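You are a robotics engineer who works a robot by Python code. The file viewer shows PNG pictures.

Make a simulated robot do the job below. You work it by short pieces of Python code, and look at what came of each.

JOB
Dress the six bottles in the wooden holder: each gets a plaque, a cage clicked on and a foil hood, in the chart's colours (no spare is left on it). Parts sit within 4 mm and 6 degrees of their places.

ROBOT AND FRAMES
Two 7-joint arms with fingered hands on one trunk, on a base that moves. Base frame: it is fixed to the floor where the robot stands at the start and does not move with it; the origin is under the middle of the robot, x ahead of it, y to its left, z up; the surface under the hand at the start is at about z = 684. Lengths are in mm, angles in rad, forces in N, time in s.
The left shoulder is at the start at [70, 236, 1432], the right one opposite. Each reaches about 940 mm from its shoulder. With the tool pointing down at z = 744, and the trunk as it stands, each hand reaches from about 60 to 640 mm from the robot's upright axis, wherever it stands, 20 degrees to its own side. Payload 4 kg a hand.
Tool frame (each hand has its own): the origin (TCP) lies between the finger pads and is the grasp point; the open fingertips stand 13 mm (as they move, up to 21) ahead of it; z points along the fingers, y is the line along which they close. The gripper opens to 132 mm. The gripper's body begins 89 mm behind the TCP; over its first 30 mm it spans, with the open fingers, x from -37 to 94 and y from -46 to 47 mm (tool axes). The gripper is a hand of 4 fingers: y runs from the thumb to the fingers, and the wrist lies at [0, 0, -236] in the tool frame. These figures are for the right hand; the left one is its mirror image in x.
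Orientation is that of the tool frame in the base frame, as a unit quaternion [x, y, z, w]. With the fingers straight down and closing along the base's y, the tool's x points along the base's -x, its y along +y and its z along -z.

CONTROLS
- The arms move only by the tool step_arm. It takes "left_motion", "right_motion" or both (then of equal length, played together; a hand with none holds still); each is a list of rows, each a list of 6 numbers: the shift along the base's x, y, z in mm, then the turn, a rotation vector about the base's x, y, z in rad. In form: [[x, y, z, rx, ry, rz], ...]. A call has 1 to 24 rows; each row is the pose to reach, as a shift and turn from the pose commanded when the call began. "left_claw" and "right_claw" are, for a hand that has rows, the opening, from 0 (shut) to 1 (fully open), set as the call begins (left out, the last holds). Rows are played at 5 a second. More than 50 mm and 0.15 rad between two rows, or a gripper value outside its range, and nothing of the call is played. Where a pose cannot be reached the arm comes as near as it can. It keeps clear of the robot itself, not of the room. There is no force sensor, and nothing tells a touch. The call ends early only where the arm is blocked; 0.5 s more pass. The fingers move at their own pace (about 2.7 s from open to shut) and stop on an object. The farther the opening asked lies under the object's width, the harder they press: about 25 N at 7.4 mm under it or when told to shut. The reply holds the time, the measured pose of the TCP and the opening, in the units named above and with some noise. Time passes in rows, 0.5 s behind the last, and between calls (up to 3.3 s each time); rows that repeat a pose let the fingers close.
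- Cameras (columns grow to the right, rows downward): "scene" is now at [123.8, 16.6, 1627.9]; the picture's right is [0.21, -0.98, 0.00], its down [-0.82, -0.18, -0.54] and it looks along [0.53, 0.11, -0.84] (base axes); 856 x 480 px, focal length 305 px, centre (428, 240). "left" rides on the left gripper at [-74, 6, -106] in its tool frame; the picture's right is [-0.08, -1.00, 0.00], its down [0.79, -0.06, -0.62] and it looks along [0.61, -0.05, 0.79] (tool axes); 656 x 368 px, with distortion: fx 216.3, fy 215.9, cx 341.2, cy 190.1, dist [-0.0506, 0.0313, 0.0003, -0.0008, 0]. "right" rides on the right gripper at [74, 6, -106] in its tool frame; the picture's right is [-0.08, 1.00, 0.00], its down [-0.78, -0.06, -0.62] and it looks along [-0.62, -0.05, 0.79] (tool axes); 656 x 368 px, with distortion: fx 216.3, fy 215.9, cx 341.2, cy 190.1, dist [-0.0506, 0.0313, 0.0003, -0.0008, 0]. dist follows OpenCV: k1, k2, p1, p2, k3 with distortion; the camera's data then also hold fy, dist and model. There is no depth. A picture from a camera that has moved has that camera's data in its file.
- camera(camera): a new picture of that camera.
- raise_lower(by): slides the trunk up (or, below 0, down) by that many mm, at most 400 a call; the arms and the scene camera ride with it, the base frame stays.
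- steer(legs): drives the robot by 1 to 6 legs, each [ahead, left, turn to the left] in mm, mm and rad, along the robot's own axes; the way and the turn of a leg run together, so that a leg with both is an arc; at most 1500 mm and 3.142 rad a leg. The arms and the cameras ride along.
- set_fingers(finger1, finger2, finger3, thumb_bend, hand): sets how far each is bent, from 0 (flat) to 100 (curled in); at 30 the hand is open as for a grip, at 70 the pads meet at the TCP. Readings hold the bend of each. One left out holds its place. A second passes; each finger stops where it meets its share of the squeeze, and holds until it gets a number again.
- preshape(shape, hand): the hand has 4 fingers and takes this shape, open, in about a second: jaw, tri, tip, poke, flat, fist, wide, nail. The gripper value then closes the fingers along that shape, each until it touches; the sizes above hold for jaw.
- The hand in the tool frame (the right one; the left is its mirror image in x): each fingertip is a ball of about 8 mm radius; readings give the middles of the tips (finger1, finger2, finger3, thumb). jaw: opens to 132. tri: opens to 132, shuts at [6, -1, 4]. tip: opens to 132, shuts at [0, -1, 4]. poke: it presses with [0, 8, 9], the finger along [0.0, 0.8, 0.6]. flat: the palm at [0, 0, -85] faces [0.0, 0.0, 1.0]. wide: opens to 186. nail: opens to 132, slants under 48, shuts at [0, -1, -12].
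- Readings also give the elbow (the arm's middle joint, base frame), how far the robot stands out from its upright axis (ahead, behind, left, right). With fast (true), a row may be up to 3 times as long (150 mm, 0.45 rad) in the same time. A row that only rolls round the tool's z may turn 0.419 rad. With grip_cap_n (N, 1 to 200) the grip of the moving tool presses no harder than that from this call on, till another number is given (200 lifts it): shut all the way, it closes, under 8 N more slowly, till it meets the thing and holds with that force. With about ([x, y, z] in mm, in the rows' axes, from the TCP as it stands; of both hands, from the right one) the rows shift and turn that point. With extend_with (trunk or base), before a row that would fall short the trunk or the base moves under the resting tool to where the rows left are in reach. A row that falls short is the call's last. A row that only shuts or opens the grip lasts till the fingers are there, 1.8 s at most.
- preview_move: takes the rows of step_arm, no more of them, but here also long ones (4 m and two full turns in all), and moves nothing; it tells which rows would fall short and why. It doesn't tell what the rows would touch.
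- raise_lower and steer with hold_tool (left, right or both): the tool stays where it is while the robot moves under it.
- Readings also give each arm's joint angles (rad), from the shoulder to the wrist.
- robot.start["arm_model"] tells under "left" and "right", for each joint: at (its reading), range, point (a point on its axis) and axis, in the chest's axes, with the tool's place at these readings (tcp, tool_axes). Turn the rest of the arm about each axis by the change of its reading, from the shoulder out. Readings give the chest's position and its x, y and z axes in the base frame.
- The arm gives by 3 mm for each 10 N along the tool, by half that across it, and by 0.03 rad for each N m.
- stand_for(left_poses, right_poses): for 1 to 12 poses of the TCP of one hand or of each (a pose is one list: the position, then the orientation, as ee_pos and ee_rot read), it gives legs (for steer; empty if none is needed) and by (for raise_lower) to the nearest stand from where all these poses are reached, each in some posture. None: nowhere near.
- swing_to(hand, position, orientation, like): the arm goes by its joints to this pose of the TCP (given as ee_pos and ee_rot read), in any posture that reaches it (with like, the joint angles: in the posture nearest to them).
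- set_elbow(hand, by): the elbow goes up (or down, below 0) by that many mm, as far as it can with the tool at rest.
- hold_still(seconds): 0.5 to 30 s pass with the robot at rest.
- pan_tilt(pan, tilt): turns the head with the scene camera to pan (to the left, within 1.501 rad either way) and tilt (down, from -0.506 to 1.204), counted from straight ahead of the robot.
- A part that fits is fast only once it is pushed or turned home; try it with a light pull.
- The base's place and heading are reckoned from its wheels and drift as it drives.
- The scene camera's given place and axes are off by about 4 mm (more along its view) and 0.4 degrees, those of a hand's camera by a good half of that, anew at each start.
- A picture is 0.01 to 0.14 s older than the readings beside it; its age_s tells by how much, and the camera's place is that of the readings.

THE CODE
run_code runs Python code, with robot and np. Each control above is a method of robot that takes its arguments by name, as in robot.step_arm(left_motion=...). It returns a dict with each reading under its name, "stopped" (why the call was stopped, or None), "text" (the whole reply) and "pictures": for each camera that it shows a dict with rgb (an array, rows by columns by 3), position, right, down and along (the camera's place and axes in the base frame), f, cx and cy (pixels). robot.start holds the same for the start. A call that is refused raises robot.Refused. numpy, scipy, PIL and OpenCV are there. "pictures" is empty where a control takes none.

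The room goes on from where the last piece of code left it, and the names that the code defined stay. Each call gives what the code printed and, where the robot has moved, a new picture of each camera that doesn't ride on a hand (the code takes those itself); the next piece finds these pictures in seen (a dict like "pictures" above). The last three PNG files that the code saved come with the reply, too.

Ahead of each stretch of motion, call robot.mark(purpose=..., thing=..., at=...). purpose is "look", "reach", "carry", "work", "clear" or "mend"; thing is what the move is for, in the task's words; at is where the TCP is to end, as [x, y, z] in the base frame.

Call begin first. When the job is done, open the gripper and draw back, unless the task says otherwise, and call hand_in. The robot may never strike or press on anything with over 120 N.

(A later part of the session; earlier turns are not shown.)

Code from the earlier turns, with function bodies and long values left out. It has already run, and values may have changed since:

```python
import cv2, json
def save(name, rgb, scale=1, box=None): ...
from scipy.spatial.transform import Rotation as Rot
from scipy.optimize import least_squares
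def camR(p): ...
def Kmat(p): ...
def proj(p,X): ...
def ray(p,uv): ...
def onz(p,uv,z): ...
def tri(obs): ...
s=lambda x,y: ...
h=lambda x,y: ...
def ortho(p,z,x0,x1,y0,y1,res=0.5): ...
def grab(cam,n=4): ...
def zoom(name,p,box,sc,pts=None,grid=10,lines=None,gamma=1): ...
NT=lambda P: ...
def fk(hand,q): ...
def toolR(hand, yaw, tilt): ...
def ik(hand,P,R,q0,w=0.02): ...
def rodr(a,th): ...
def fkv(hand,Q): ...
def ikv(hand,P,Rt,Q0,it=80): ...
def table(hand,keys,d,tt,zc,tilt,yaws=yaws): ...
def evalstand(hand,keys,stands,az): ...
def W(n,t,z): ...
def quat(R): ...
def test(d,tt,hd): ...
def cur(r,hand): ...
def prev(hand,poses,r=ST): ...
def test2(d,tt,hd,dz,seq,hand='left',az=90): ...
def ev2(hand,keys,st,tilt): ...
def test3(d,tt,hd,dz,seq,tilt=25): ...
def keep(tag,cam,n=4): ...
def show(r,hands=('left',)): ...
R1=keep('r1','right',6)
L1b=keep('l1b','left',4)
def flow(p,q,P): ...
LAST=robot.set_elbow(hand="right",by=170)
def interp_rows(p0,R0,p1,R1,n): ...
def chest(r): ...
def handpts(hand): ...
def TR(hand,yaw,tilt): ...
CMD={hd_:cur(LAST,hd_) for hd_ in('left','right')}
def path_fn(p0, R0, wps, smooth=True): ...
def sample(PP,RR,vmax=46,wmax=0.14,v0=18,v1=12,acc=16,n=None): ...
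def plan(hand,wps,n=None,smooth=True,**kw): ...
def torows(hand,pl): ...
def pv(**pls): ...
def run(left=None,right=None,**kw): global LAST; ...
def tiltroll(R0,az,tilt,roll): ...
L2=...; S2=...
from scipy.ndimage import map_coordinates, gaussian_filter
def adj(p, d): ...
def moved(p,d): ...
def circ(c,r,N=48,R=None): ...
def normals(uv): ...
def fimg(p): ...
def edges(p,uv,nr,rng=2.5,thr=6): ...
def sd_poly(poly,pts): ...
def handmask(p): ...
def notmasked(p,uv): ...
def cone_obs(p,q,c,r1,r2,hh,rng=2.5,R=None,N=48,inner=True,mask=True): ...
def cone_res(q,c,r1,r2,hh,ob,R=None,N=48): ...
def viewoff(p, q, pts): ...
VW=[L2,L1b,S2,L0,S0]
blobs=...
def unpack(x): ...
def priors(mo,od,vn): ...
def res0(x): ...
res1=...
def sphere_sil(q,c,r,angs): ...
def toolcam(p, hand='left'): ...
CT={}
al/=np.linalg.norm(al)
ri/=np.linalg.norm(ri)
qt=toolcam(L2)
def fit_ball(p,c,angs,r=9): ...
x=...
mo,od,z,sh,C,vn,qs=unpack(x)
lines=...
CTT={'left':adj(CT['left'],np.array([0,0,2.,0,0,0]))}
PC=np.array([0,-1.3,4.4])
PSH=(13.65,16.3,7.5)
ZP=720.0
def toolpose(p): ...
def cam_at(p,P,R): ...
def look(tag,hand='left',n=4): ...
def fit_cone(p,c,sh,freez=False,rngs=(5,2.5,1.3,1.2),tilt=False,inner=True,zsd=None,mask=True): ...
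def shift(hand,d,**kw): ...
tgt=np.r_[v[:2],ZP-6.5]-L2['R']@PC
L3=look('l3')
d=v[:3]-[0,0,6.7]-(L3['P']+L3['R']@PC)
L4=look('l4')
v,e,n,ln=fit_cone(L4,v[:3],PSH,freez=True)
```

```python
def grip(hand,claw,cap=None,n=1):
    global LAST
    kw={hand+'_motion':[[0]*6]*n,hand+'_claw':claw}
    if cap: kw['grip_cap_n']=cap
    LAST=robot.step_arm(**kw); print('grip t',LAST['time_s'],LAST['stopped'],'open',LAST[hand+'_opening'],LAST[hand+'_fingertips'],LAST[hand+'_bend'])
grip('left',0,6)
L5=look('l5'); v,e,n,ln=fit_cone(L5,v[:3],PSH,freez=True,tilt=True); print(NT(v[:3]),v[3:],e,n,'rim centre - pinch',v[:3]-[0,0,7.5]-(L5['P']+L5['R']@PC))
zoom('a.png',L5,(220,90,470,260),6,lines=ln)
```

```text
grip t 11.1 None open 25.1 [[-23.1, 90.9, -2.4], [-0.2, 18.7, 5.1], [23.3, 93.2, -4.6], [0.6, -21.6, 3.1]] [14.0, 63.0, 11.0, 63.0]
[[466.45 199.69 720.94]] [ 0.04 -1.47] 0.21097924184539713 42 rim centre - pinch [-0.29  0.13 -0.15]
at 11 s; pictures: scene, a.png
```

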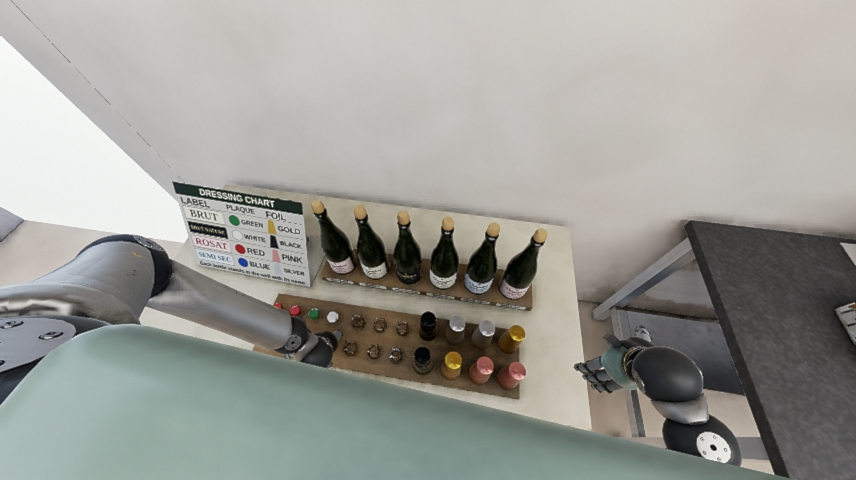

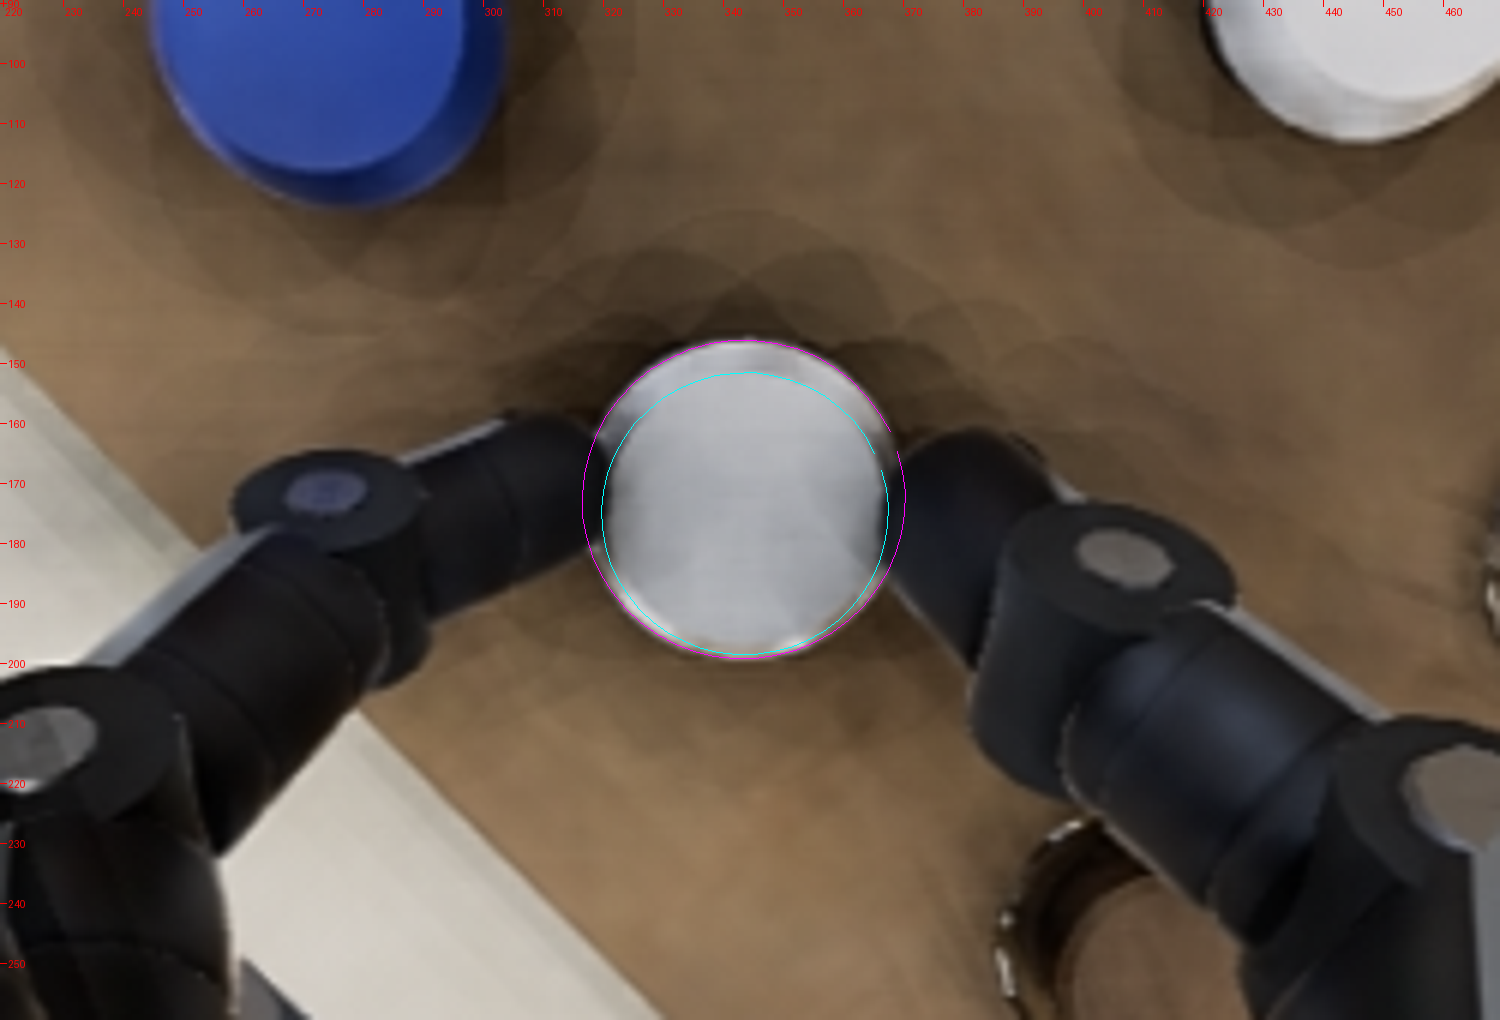

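```python
robot.mark(purpose="carry",thing="white plaque",at=list(W(736,-5,1030)))
run(left=shift('left',[0,0,40],v0=8,acc=8,vmax=25))
def inhand(p,guess_tool,sh=PSH):
    c=p['P']+p['R']@guess_tool
    v,e,n,ln=fit_cone(p,c,sh,freez=True,tilt=True,rngs=(3,1.8,1.3,1.2))
    return p['R'].T@(v[:3]-p['P']),v[3:],e,n,ln
G=L5['R'].T@(v[:3]-L5['P'])
L6=look('l6'); G2,tl,e,n,ln=inhand(L6,G); print(G,G2,tl,e,n,LAST['left_fingertips'])
zoom('a.png',L6,(220,90,470,260),6,lines=ln)
S2['q']=adj(S2,mo['scene'])
zoom('b.png',S2,(300,190,560,320),6,gamma=.8)
```

```text
left t 12.4 NT [465.54 199.07 757.5 ] meas-cmd [-0.7   0.42  1.55] [-0.07  0.38 -0.17] open 25.2 q [0.794, 0.927, -2.136, 1.806, -0.269, -1.08, -1.812] chest z 1431.6
[-3.03 -0.95 -2.29] [-3.07 -0.93 -2.61] [ 0.87 -2.04] 0.18161550791003278 44 [[-23.4, 77.2, 4.4], [-0.2, 18.7, 5.1], [22.7, 79.5, 3.5], [0.6, -21.6, 3.1]]
at 12 s; pictures: scene, a.png, b.png
```

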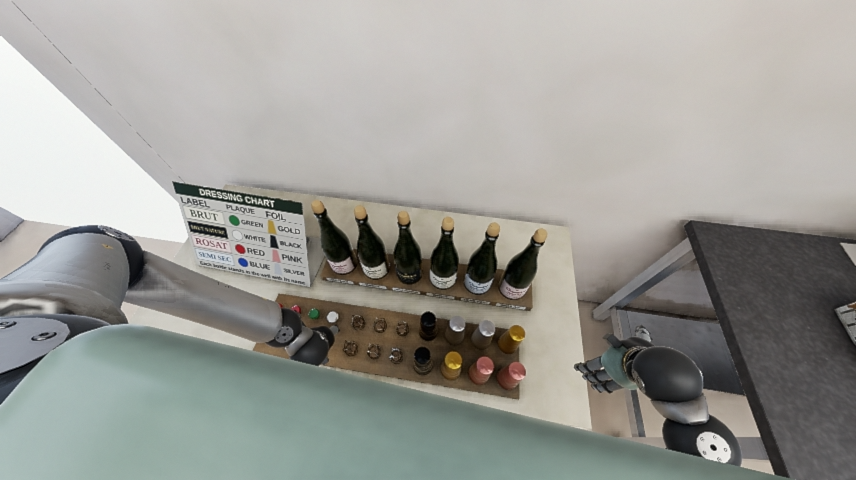

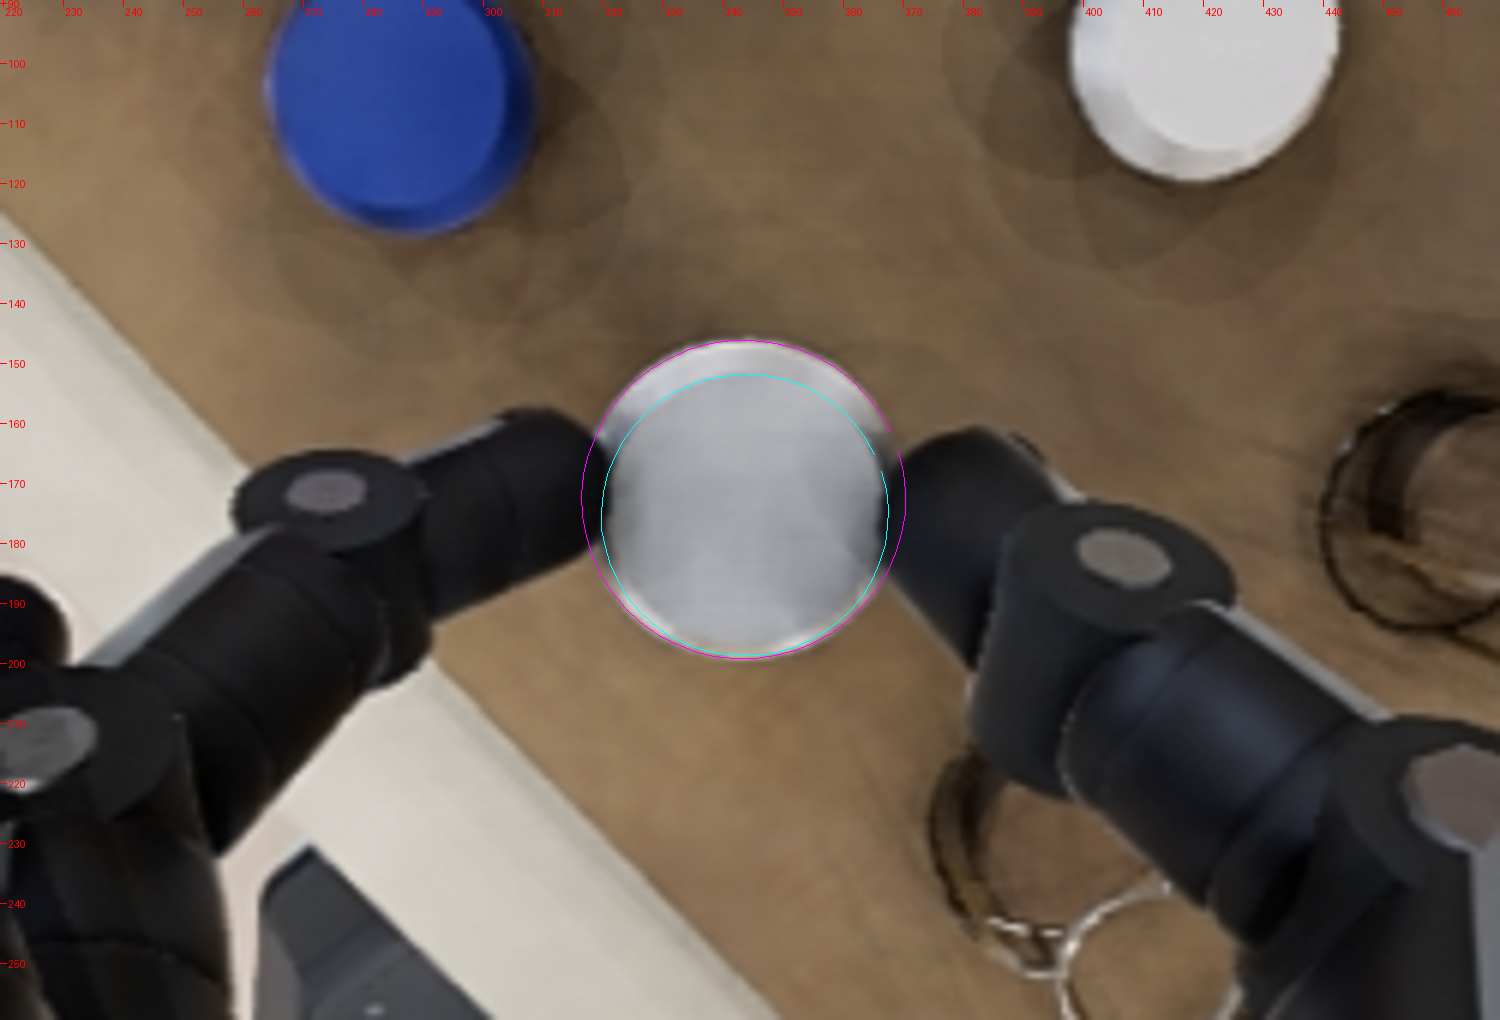

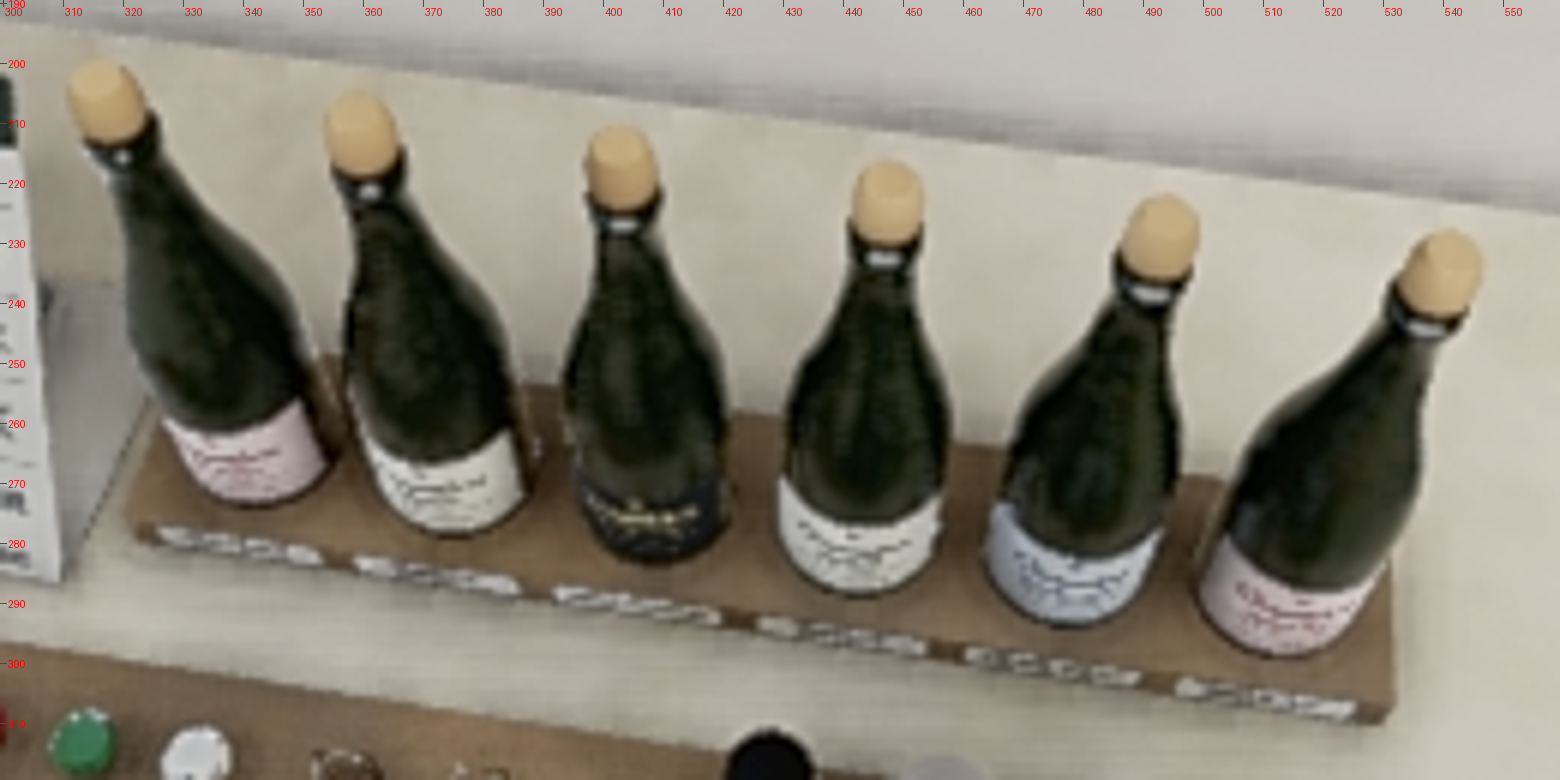

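```python
B2=onz(S2['q'],[(315.6,204),(358.4,209.3),(402.3,215.2),(447.8,220.8),(493.8,226.6),(541,232.3)],1022); print(NT(B2))
pl=plan('left',[(W(530,130,930),TR('left',20,25)),(W(620,35,1055),TR('left',-5,25)),(W(685,-5,1075),TR('left',-15,25))])
if pv(left=pl):
    run(left=pl); print(LAST['left_fingertips'],LAST['left_bend'])
    L7=look('l7'); G2,tl,e,n,ln=inhand(L7,G); print(G2,tl,e,n)
    zoom('a.png',L7,(0,0,656,368),2,lines=ln,grid=50,pts=proj(L7['q'],B2))
```

```text
[[ 735.42  223.27 1022.  ]
 [ 735.42  110.51 1022.  ]
 [ 733.99   -2.79 1022.  ]
 [ 734.11 -117.08 1022.  ]
 [ 733.81 -229.94 1022.  ]
 [ 734.26 -343.   1022.  ]]
preview 13 rows: ok
left t 16.2 NT [ 683.64   -5.81 1076.5 ] meas-cmd [-1.12 -1.13  1.5 ] [ 0.01 -0.07  0.01] open 0.0 q [1.581, 0.803, -1.812, 2.157, -1.166, -0.517, -2.072] chest z 1431.8
[[-23.0, 94.2, -4.5], [-0.2, 5.6, 5.4], [22.7, 94.8, -5.0], [0.3, -7.9, 3.9]] [10.0, 71.0, 10.0, 70.0]
[-2.43 -0.9  -4.23] [ 0.25 -5.14] 0.3350631222573545 18
at 16 s; pictures: scene, a.png
```

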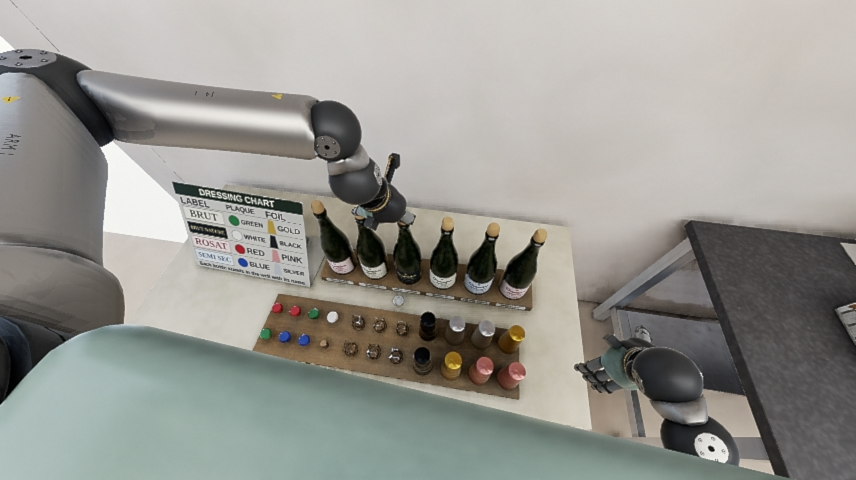

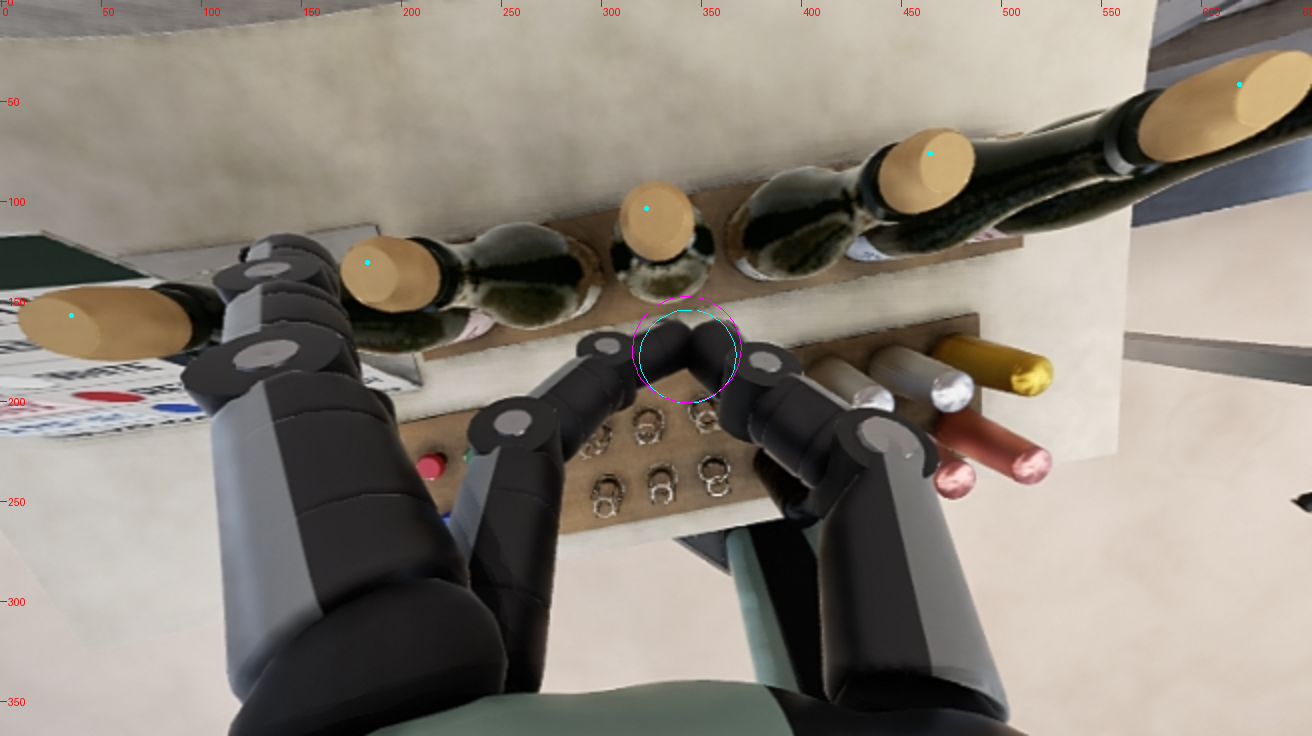

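```python
S3=keep('s3','scene',10); S3['q']=adj(S3,mo['scene'])
zoom('a.png',S3,(370,280,430,320),22)
zoom('b.png',L7,(280,130,400,200),12)
print(NT(onz(S3['q'],[(398,300)],688)), proj(L7['q'],onz(S3['q'],[(398,300)],688)))
R3=keep('r3','right',6); print(proj(R3,onz(S3['q'],[(398,300)],688)))
print(LAST['text'])
```

```text
[[640.23  15.21 688.  ]] [[330.67 168.98]]
[[490.14 275.89]]
time_s: 16.2
left_ee_pos: [663.6, 164.4, 1076.5]
left_ee_rot: [0.005, 0.976, -0.001, 0.217]
left_opening: 0.0
left_shape: tip
left_bend: [10.0, 71.0, 10.0, 70.0]
left_fingertips: [[-23.0, 94.2, -4.5], [-0.2, 5.6, 5.4], [22.7, 94.8, -5.0], [0.3, -7.9, 3.9]]
left_joint angles: [1.581, 0.803, -1.812, 2.157, -1.166, -0.517, -2.072]
left_elbow: [428.2, 423.5, 1424.3]
right_ee_pos: [600.6, -363.4, 951.5]
right_ee_rot: [-0.495, 0.842, -0.157, 0.147]
right_opening: 132.0
right_shape: jaw
right_bend: [30.0, 30.0, 30.0, 30.0]
right_fingertips: [[23.3, 74.7, 4.3], [0.4, 73.4, 5.2], [-22.2, 73.9, 4.7], [0.6, -74.5, 4.7]]
right_joint angles: [-0.579, 0.138, 0.251, 2.347, -0.459, -1.37, -2.059]
right_elbow: [157.2, -401.2, 1129.0]
left joints allow a turn about the tool's z of: [0.873, -5.061]
trunk travel left (down, up): [-911.0, 29.0]
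robot x, y, heading: [195.4, -95.6, 0.199]
stands out: [563.0, 288.0, 538.0, 401.0]
chest position: [193.1, -95.6, 1431.8]
chest axes: [[0.981, 0.1938, -0.0019], [-0.1938, 0.981, -0.0002], [0.0019, 0.0006, 1.0]]
head pan, tilt: [0.211, 0.997]
at 16 s; pictures: a.png, b.png
```

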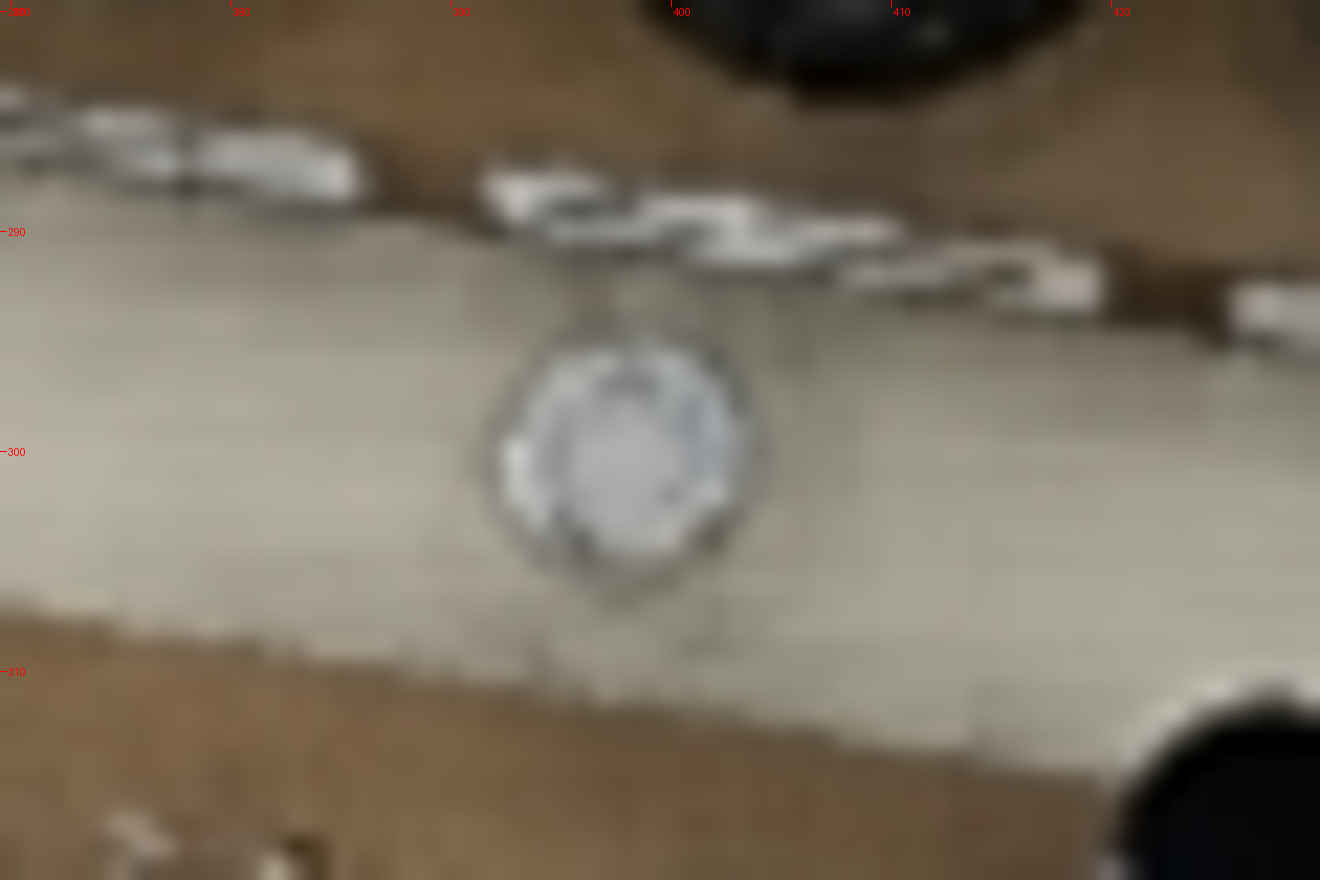

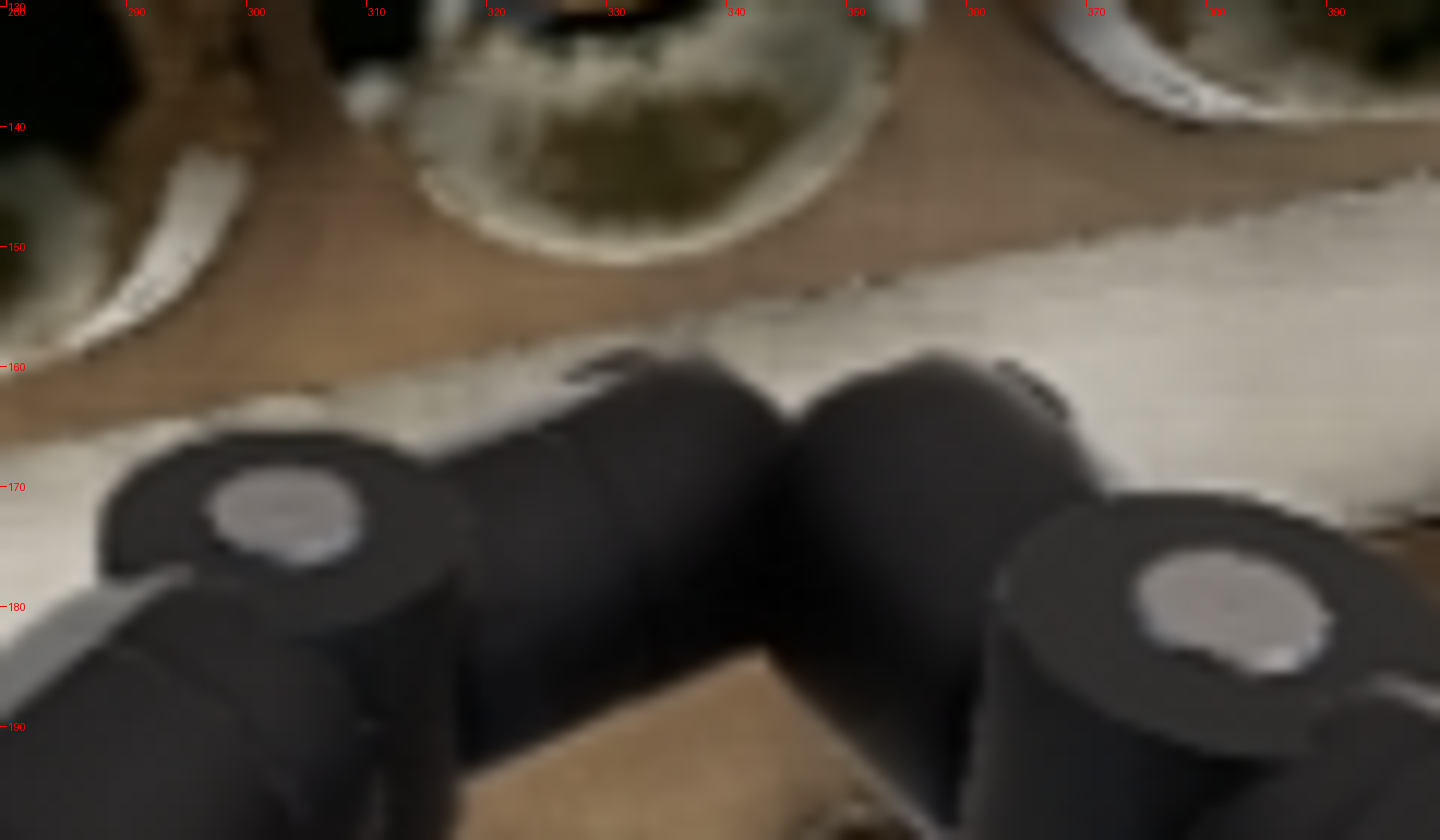

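```python
for p in (L2,L3,L4,L5,L6,L7): print(p['r']['time_s'],p['r']['left_opening'],p['r']['left_bend'],p['r']['left_fingertips'][1],p['r']['left_fingertips'][3])
zoom('a.png',L7,(290,40,520,150),7,gamma=1.3)
zoom('b.png',L7,(520,10,656,110),10)
zoom('c.png',R1,(350,240,430,330),12,gamma=.7)
```

```text
7.1 56.1 [2.0, 53.0, 4.0, 53.0] [0.7, 36.1, 4.9] [0.7, -37.9, 3.7]
8.7 46.8 [5.0, 56.0, 1.0, 56.0] [0.0, 30.7, 5.4] [-0.2, -32.7, 4.6]
9.4 46.8 [5.0, 56.0, 1.0, 56.0] [0.0, 30.7, 5.4] [-0.2, -32.7, 4.6]
11.1 25.1 [14.0, 63.0, 11.0, 63.0] [-0.2, 18.7, 5.1] [0.6, -21.6, 3.1]
12.4 25.2 [27.0, 63.0, 25.0, 63.0] [-0.2, 18.7, 5.1] [0.6, -21.6, 3.1]
16.2 0.0 [10.0, 71.0, 10.0, 70.0] [-0.2, 5.6, 5.4] [0.3, -7.9, 3.9]
at 16 s; pictures: a.png, b.png, c.png
```

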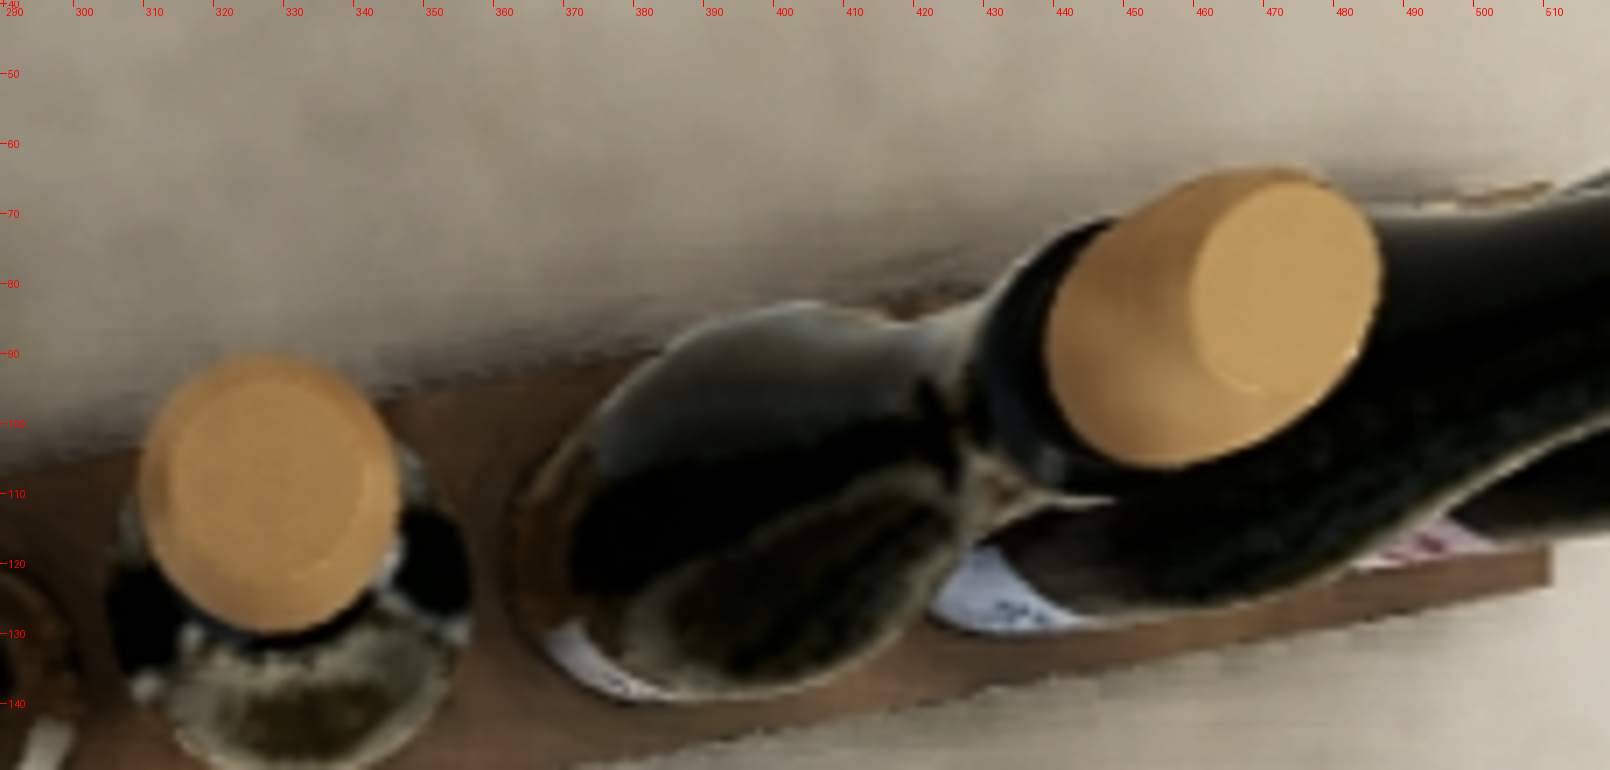

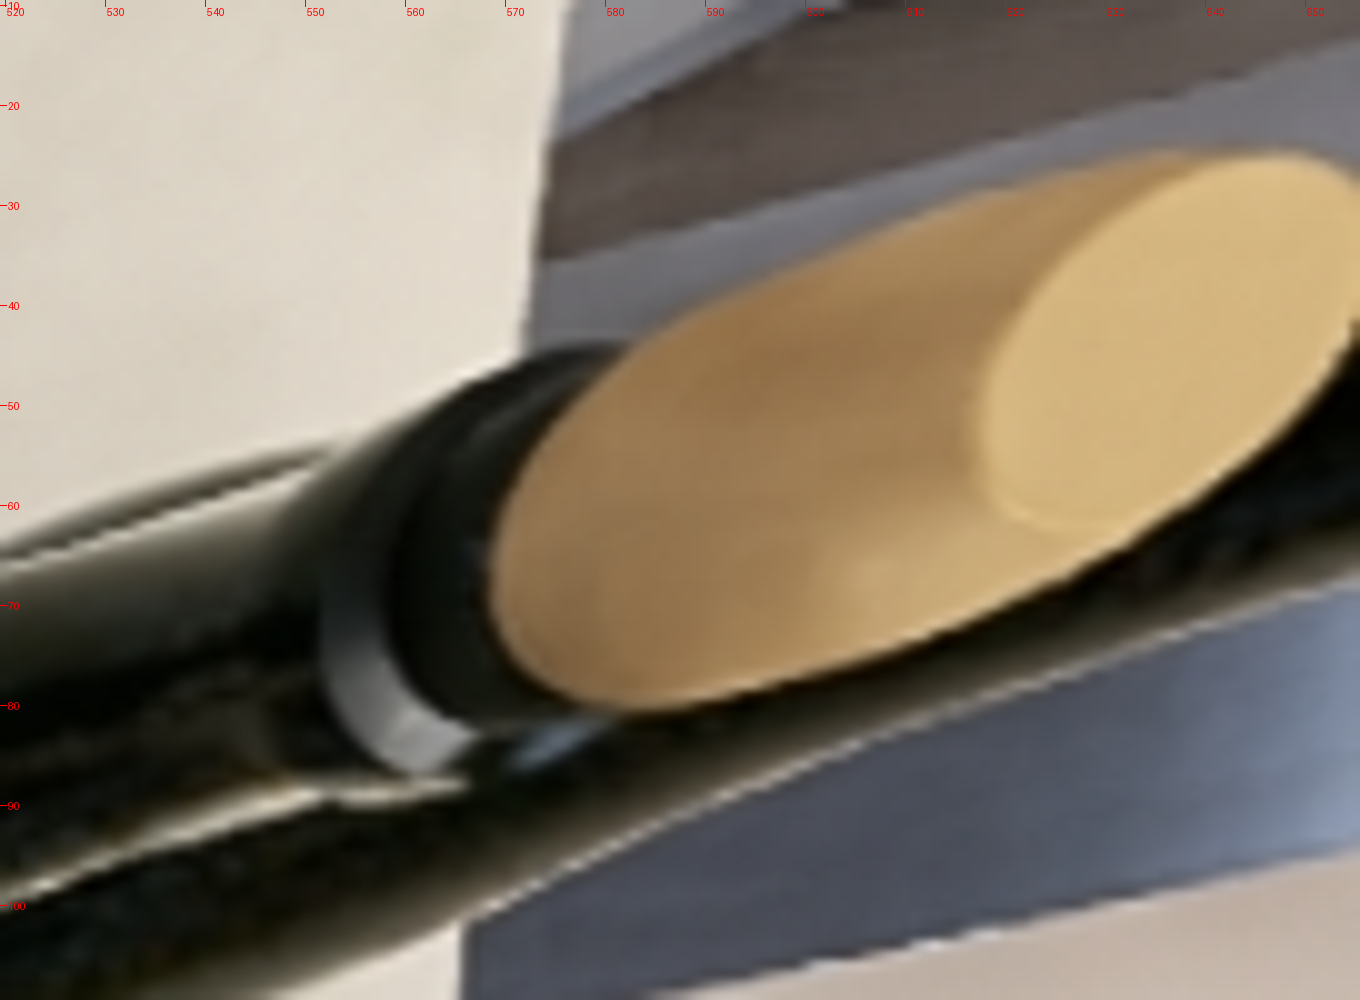

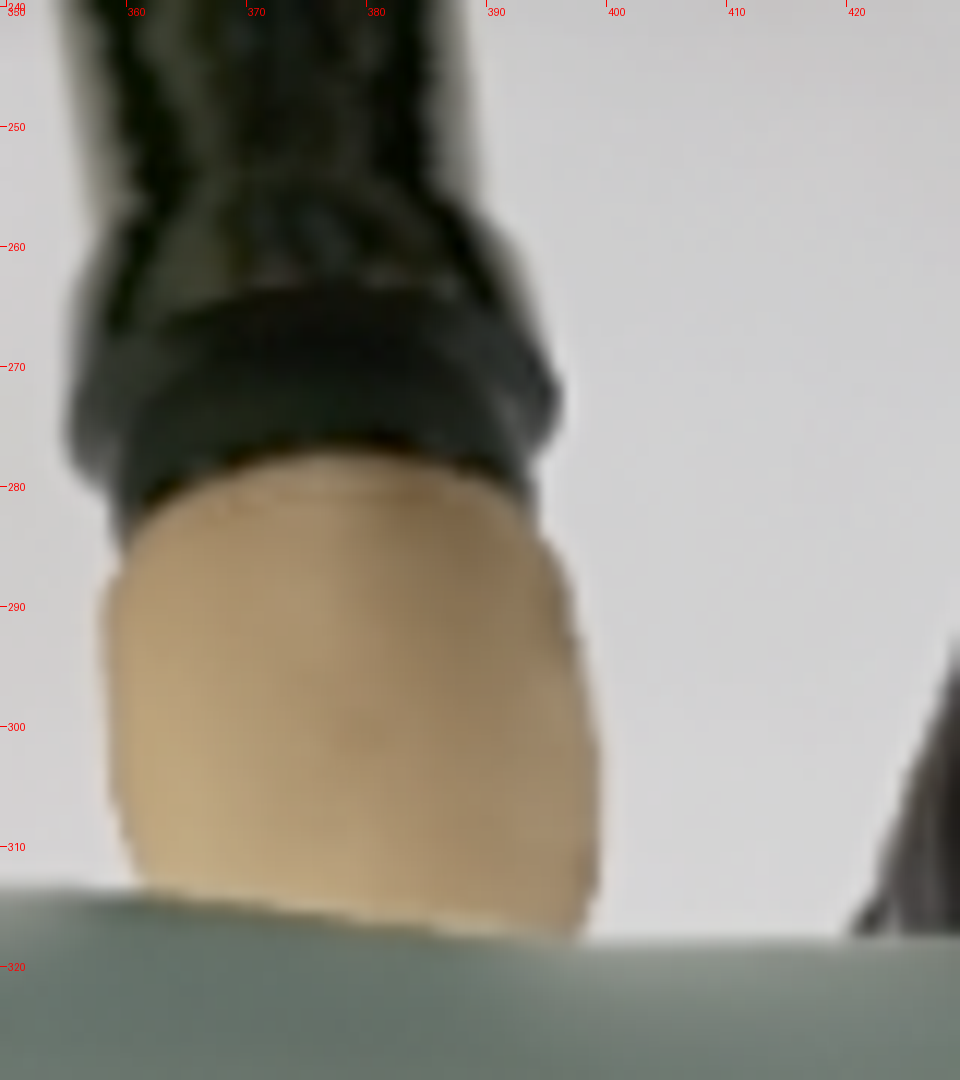

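```python
CZ=np.array([0,4,8,14,20,26.]); CR=np.array([11.2,12.8,14,14.6,14.6,14.2])
def lathe(c,zs,rs,N=48): return np.concatenate([circ(np.asarray(c)-[0,0,z_],r_,N) for z_,r_ in zip(zs,rs)])
def support(q,pts3,N=40):
    uv=proj(q,pts3); a=np.linspace(0,2*np.pi,N,endpoint=False); nr=np.c_[np.cos(a),np.sin(a)]
    i=(uv@nr.T).argmax(0); return uv[i],nr
def corkimg(p):
    if 'ck' not in p:
        im=np.asarray(p['rgb']).astype(float); o=np.clip(im[...,0]-im[...,2]-15,0,60)*3
        p['ck']={'fi':gaussian_filter(np.dstack([o,o,o*0]),(.5,.5,0))}
    return p['ck']
def cork_obs(p,q,c,zs,rs,rng,top=True):
    uv,nr=support(q,lathe(c,zs,rs)); e,ok=edges(corkimg(p),uv,nr,rng,thr=25)
    out=[(e,nr,ok)]
    if top:
        A=proj(q,circ(c,rs[0],32)); hull=cv2.convexHull(proj(q,lathe(c,zs,rs)).astype(np.float32))
        n2=normals(A); e2,ok2=edges(p,A,n2,min(rng,1.5),thr=8); ok2&=sd_poly(hull,A)<-2.5; out.append((e2,n2,ok2))
    return out
def cork_res(q,c,zs,rs,ob):
    e,nr,ok=ob[0]; uv=proj(q,lathe(c,zs,rs,64)); r_=((uv@nr.T).max(0)-np.sum(e*nr,1))[ok]
    if len(ob)>1:
        e2,n2,ok2=ob[1]; r_=np.r_[r_,np.sum((proj(q,circ(c,rs[0],32))-e2)*n2,1)[ok2]]
    return r_
tp=[(21,160),(184,135.5),(327.5,107.5),(473,81),(636.5,43.5)]
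for i,u in enumerate(tp):
    su=[(315.6,204),(358.4,209.3),(402.3,215.2),(447.8,220.8),(493.8,226.6)][i]
    X,e=tri([(L7['q'],u),(S2['q'],su)]); print(NT(X),e)
CK=np.array(list(onz(L7['q'],tp,1027))+[W(733,-345,1027)]); print(NT(CK))
CV=[(L7,L7['q'],[0,1,2,3,4]),(S2,S2['q'],[0,1,2,3,4,5])]
def corkBA(CV,CK,CZ,CR,rngs=(3,2,1.2,1.2),fixz=None):
    x=np.r_[CK[0,2],CK[:,:2].ravel(),CR,CZ[-1],np.zeros(6*len(CV))]
    def up(x):
        zs=CZ.copy(); zs[-1]=x[19]; return np.c_[x[1:13].reshape(6,2),np.full(6,x[0])],zs,x[13:19],x[20:].reshape(-1,6)
    for g in rngs:
        C_,zs,rs,vn=up(x)
        ob=[(j,i,cork_obs(p,adj(q,vn[j]),C_[i],zs,rs,g,top=p['cam']!='scene')) for j,(p,q,ids) in enumerate(CV) for i in ids]
        def f(x):
            C_,zs,rs,vn=up(x); qs=[adj(q,vn[j]) for j,(p,q,ids) in enumerate(CV)]
            return np.r_[np.concatenate([cork_res(qs[j],C_[i],zs,rs,o)/(.5 if CV[j][0]['cam']!='scene' else 1) for j,i,o in ob]),
               np.concatenate([v/(np.array([.6,.6,.6,.15,.15,.15]) if c_[0]['cam']!='scene' else np.array([2,2,3,.15,.15,.2])) for v,c_ in zip(vn,CV)]),(rs-CR)/1.5,np.diff(rs,2)/1.5]
        s_=least_squares(f,x,loss='soft_l1'); x=s_.x
    cov=np.linalg.inv(s_.jac.T@s_.jac); print('sd z,xy',np.sqrt(np.diag(cov))[:5],'rms',np.sqrt(np.mean(s_.fun**2)))
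    return up(x)
CK,CZ,CR,vn=corkBA(CV,CK,CZ,CR); print(NT(CK),CZ,CR,vn,np.diff(NT(CK)[:,1]))
q=adj(L7['q'],vn[0]); zoom('a.png',L7,(0,10,656,190),3,lines=[support(q,lathe(c_,CZ,CR))[0] for c_ in CK]+[proj(q,circ(c_,CR[0])) for c_ in CK],grid=50)
```

```text
[[ 732.38  220.87 1028.77]] [array([5.5, 1.1]), array([-0.3, -0.7])]
[[ 731.3   108.12 1027.25]] [array([-0.4, -0.1]), array([0.1, 0.1])]
[[ 729.34   -5.11 1028.71]] [array([-1. ,  0.7]), array([ 0.4, -0.1])]
[[ 728.06 -117.52 1030.59]] [array([-0.4,  0.4]), array([ 0.1, -0.1])]
[[ 727.82 -228.78 1030.84]] [array([-1.2,  1. ]), array([ 0.1, -0.2])]
[[ 733.95  225.74 1027.  ]
 [ 731.23  107.98 1027.  ]
 [ 729.91   -5.98 1027.  ]
 [ 728.8  -120.17 1027.  ]
 [ 728.75 -234.37 1027.  ]
 [ 733.   -345.   1027.  ]]
sd z,xy [1.2  1.07 1.57 0.98 0.99] rms 0.5037828862536121
[[ 728.7   218.13 1030.64]
 [ 728.06  106.22 1030.64]
 [ 727.23   -5.69 1030.64]
 [ 726.6  -117.37 1030.64]
 [ 725.97 -228.74 1030.64]
 [ 725.24 -341.15 1030.64]] [ 0.    4.    8.   14.   20.   24.69] [10.59 12.99 14.4  15.13 15.1  14.34] [[ 0.   -0.06 -0.11 -0.57  0.02 -0.03]
 [-0.28  1.62  0.85 -0.14 -0.01  0.04]] [-111.91 -111.9  -111.68 -111.37 -112.41]
at 16 s; pictures: a.png
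```

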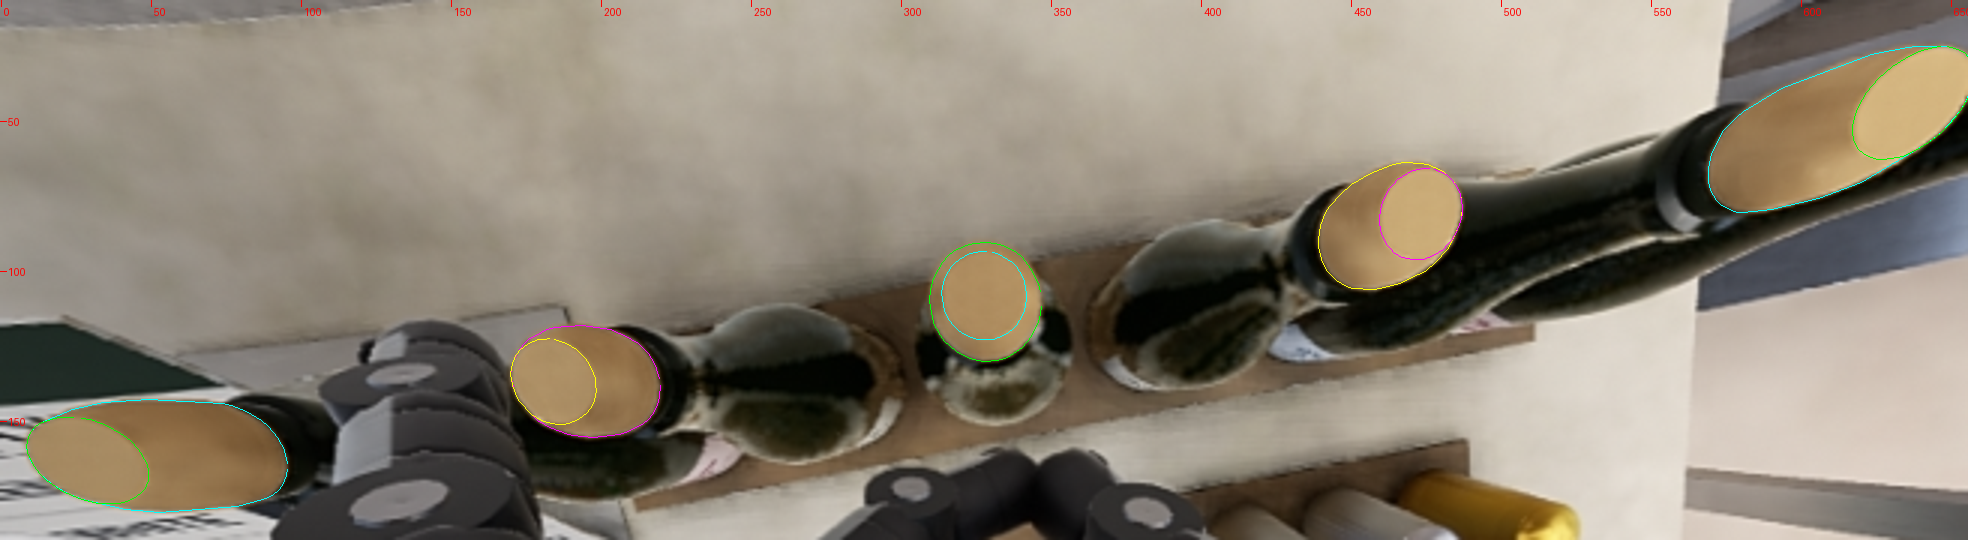

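```python
PL={k:np.r_[v[:2]+W(0,0.4,0)[:2],ZP] for k,v in C.items()}
Rg=TR('left',45,25); tg=PL['b2']-[0,0,3.5]-Rg@PC
robot.mark(purpose="reach",thing="blue plaque",at=list(tg))
pl=plan('left',[(W(600,60,1030),TR('left',0,25)),(tg+W(10,-10,80),TR('left',42,25)),(tg+[0,0,12],Rg)])
if pv(left=pl):
    run(left=pl,left_claw=0.36,grip_cap_n=25); print(LAST['left_fingertips'],LAST['left_bend'])
    p=look('b2a'); v,e,n,ln=fit_cone(p,PL['b2'],PSH,freez=True); print(NT(v[:3]),e,n)
    zoom('a.png',p,(220,90,470,260),6,lines=ln)
```

```text
preview 14 rows: ok
left t 19.9 NT [463.04 259.7  732.4 ] meas-cmd [-0.94 -0.29 -0.09] [ 0.07  0.23 -0.44] open 47.3 q [0.721, 1.007, -2.14, 1.693, -0.037, -0.939, -2.026] chest z 1431.4
[[-22.4, 100.7, -10.4], [-0.1, 32.3, 4.3], [23.2, 101.4, -11.4], [-0.2, -32.9, 3.8]] [2.0, 56.0, 1.0, 56.0]
[[466.65 259.6  717.24]] 0.4060862081959593 63
at 20 s; pictures: scene, a.png
```

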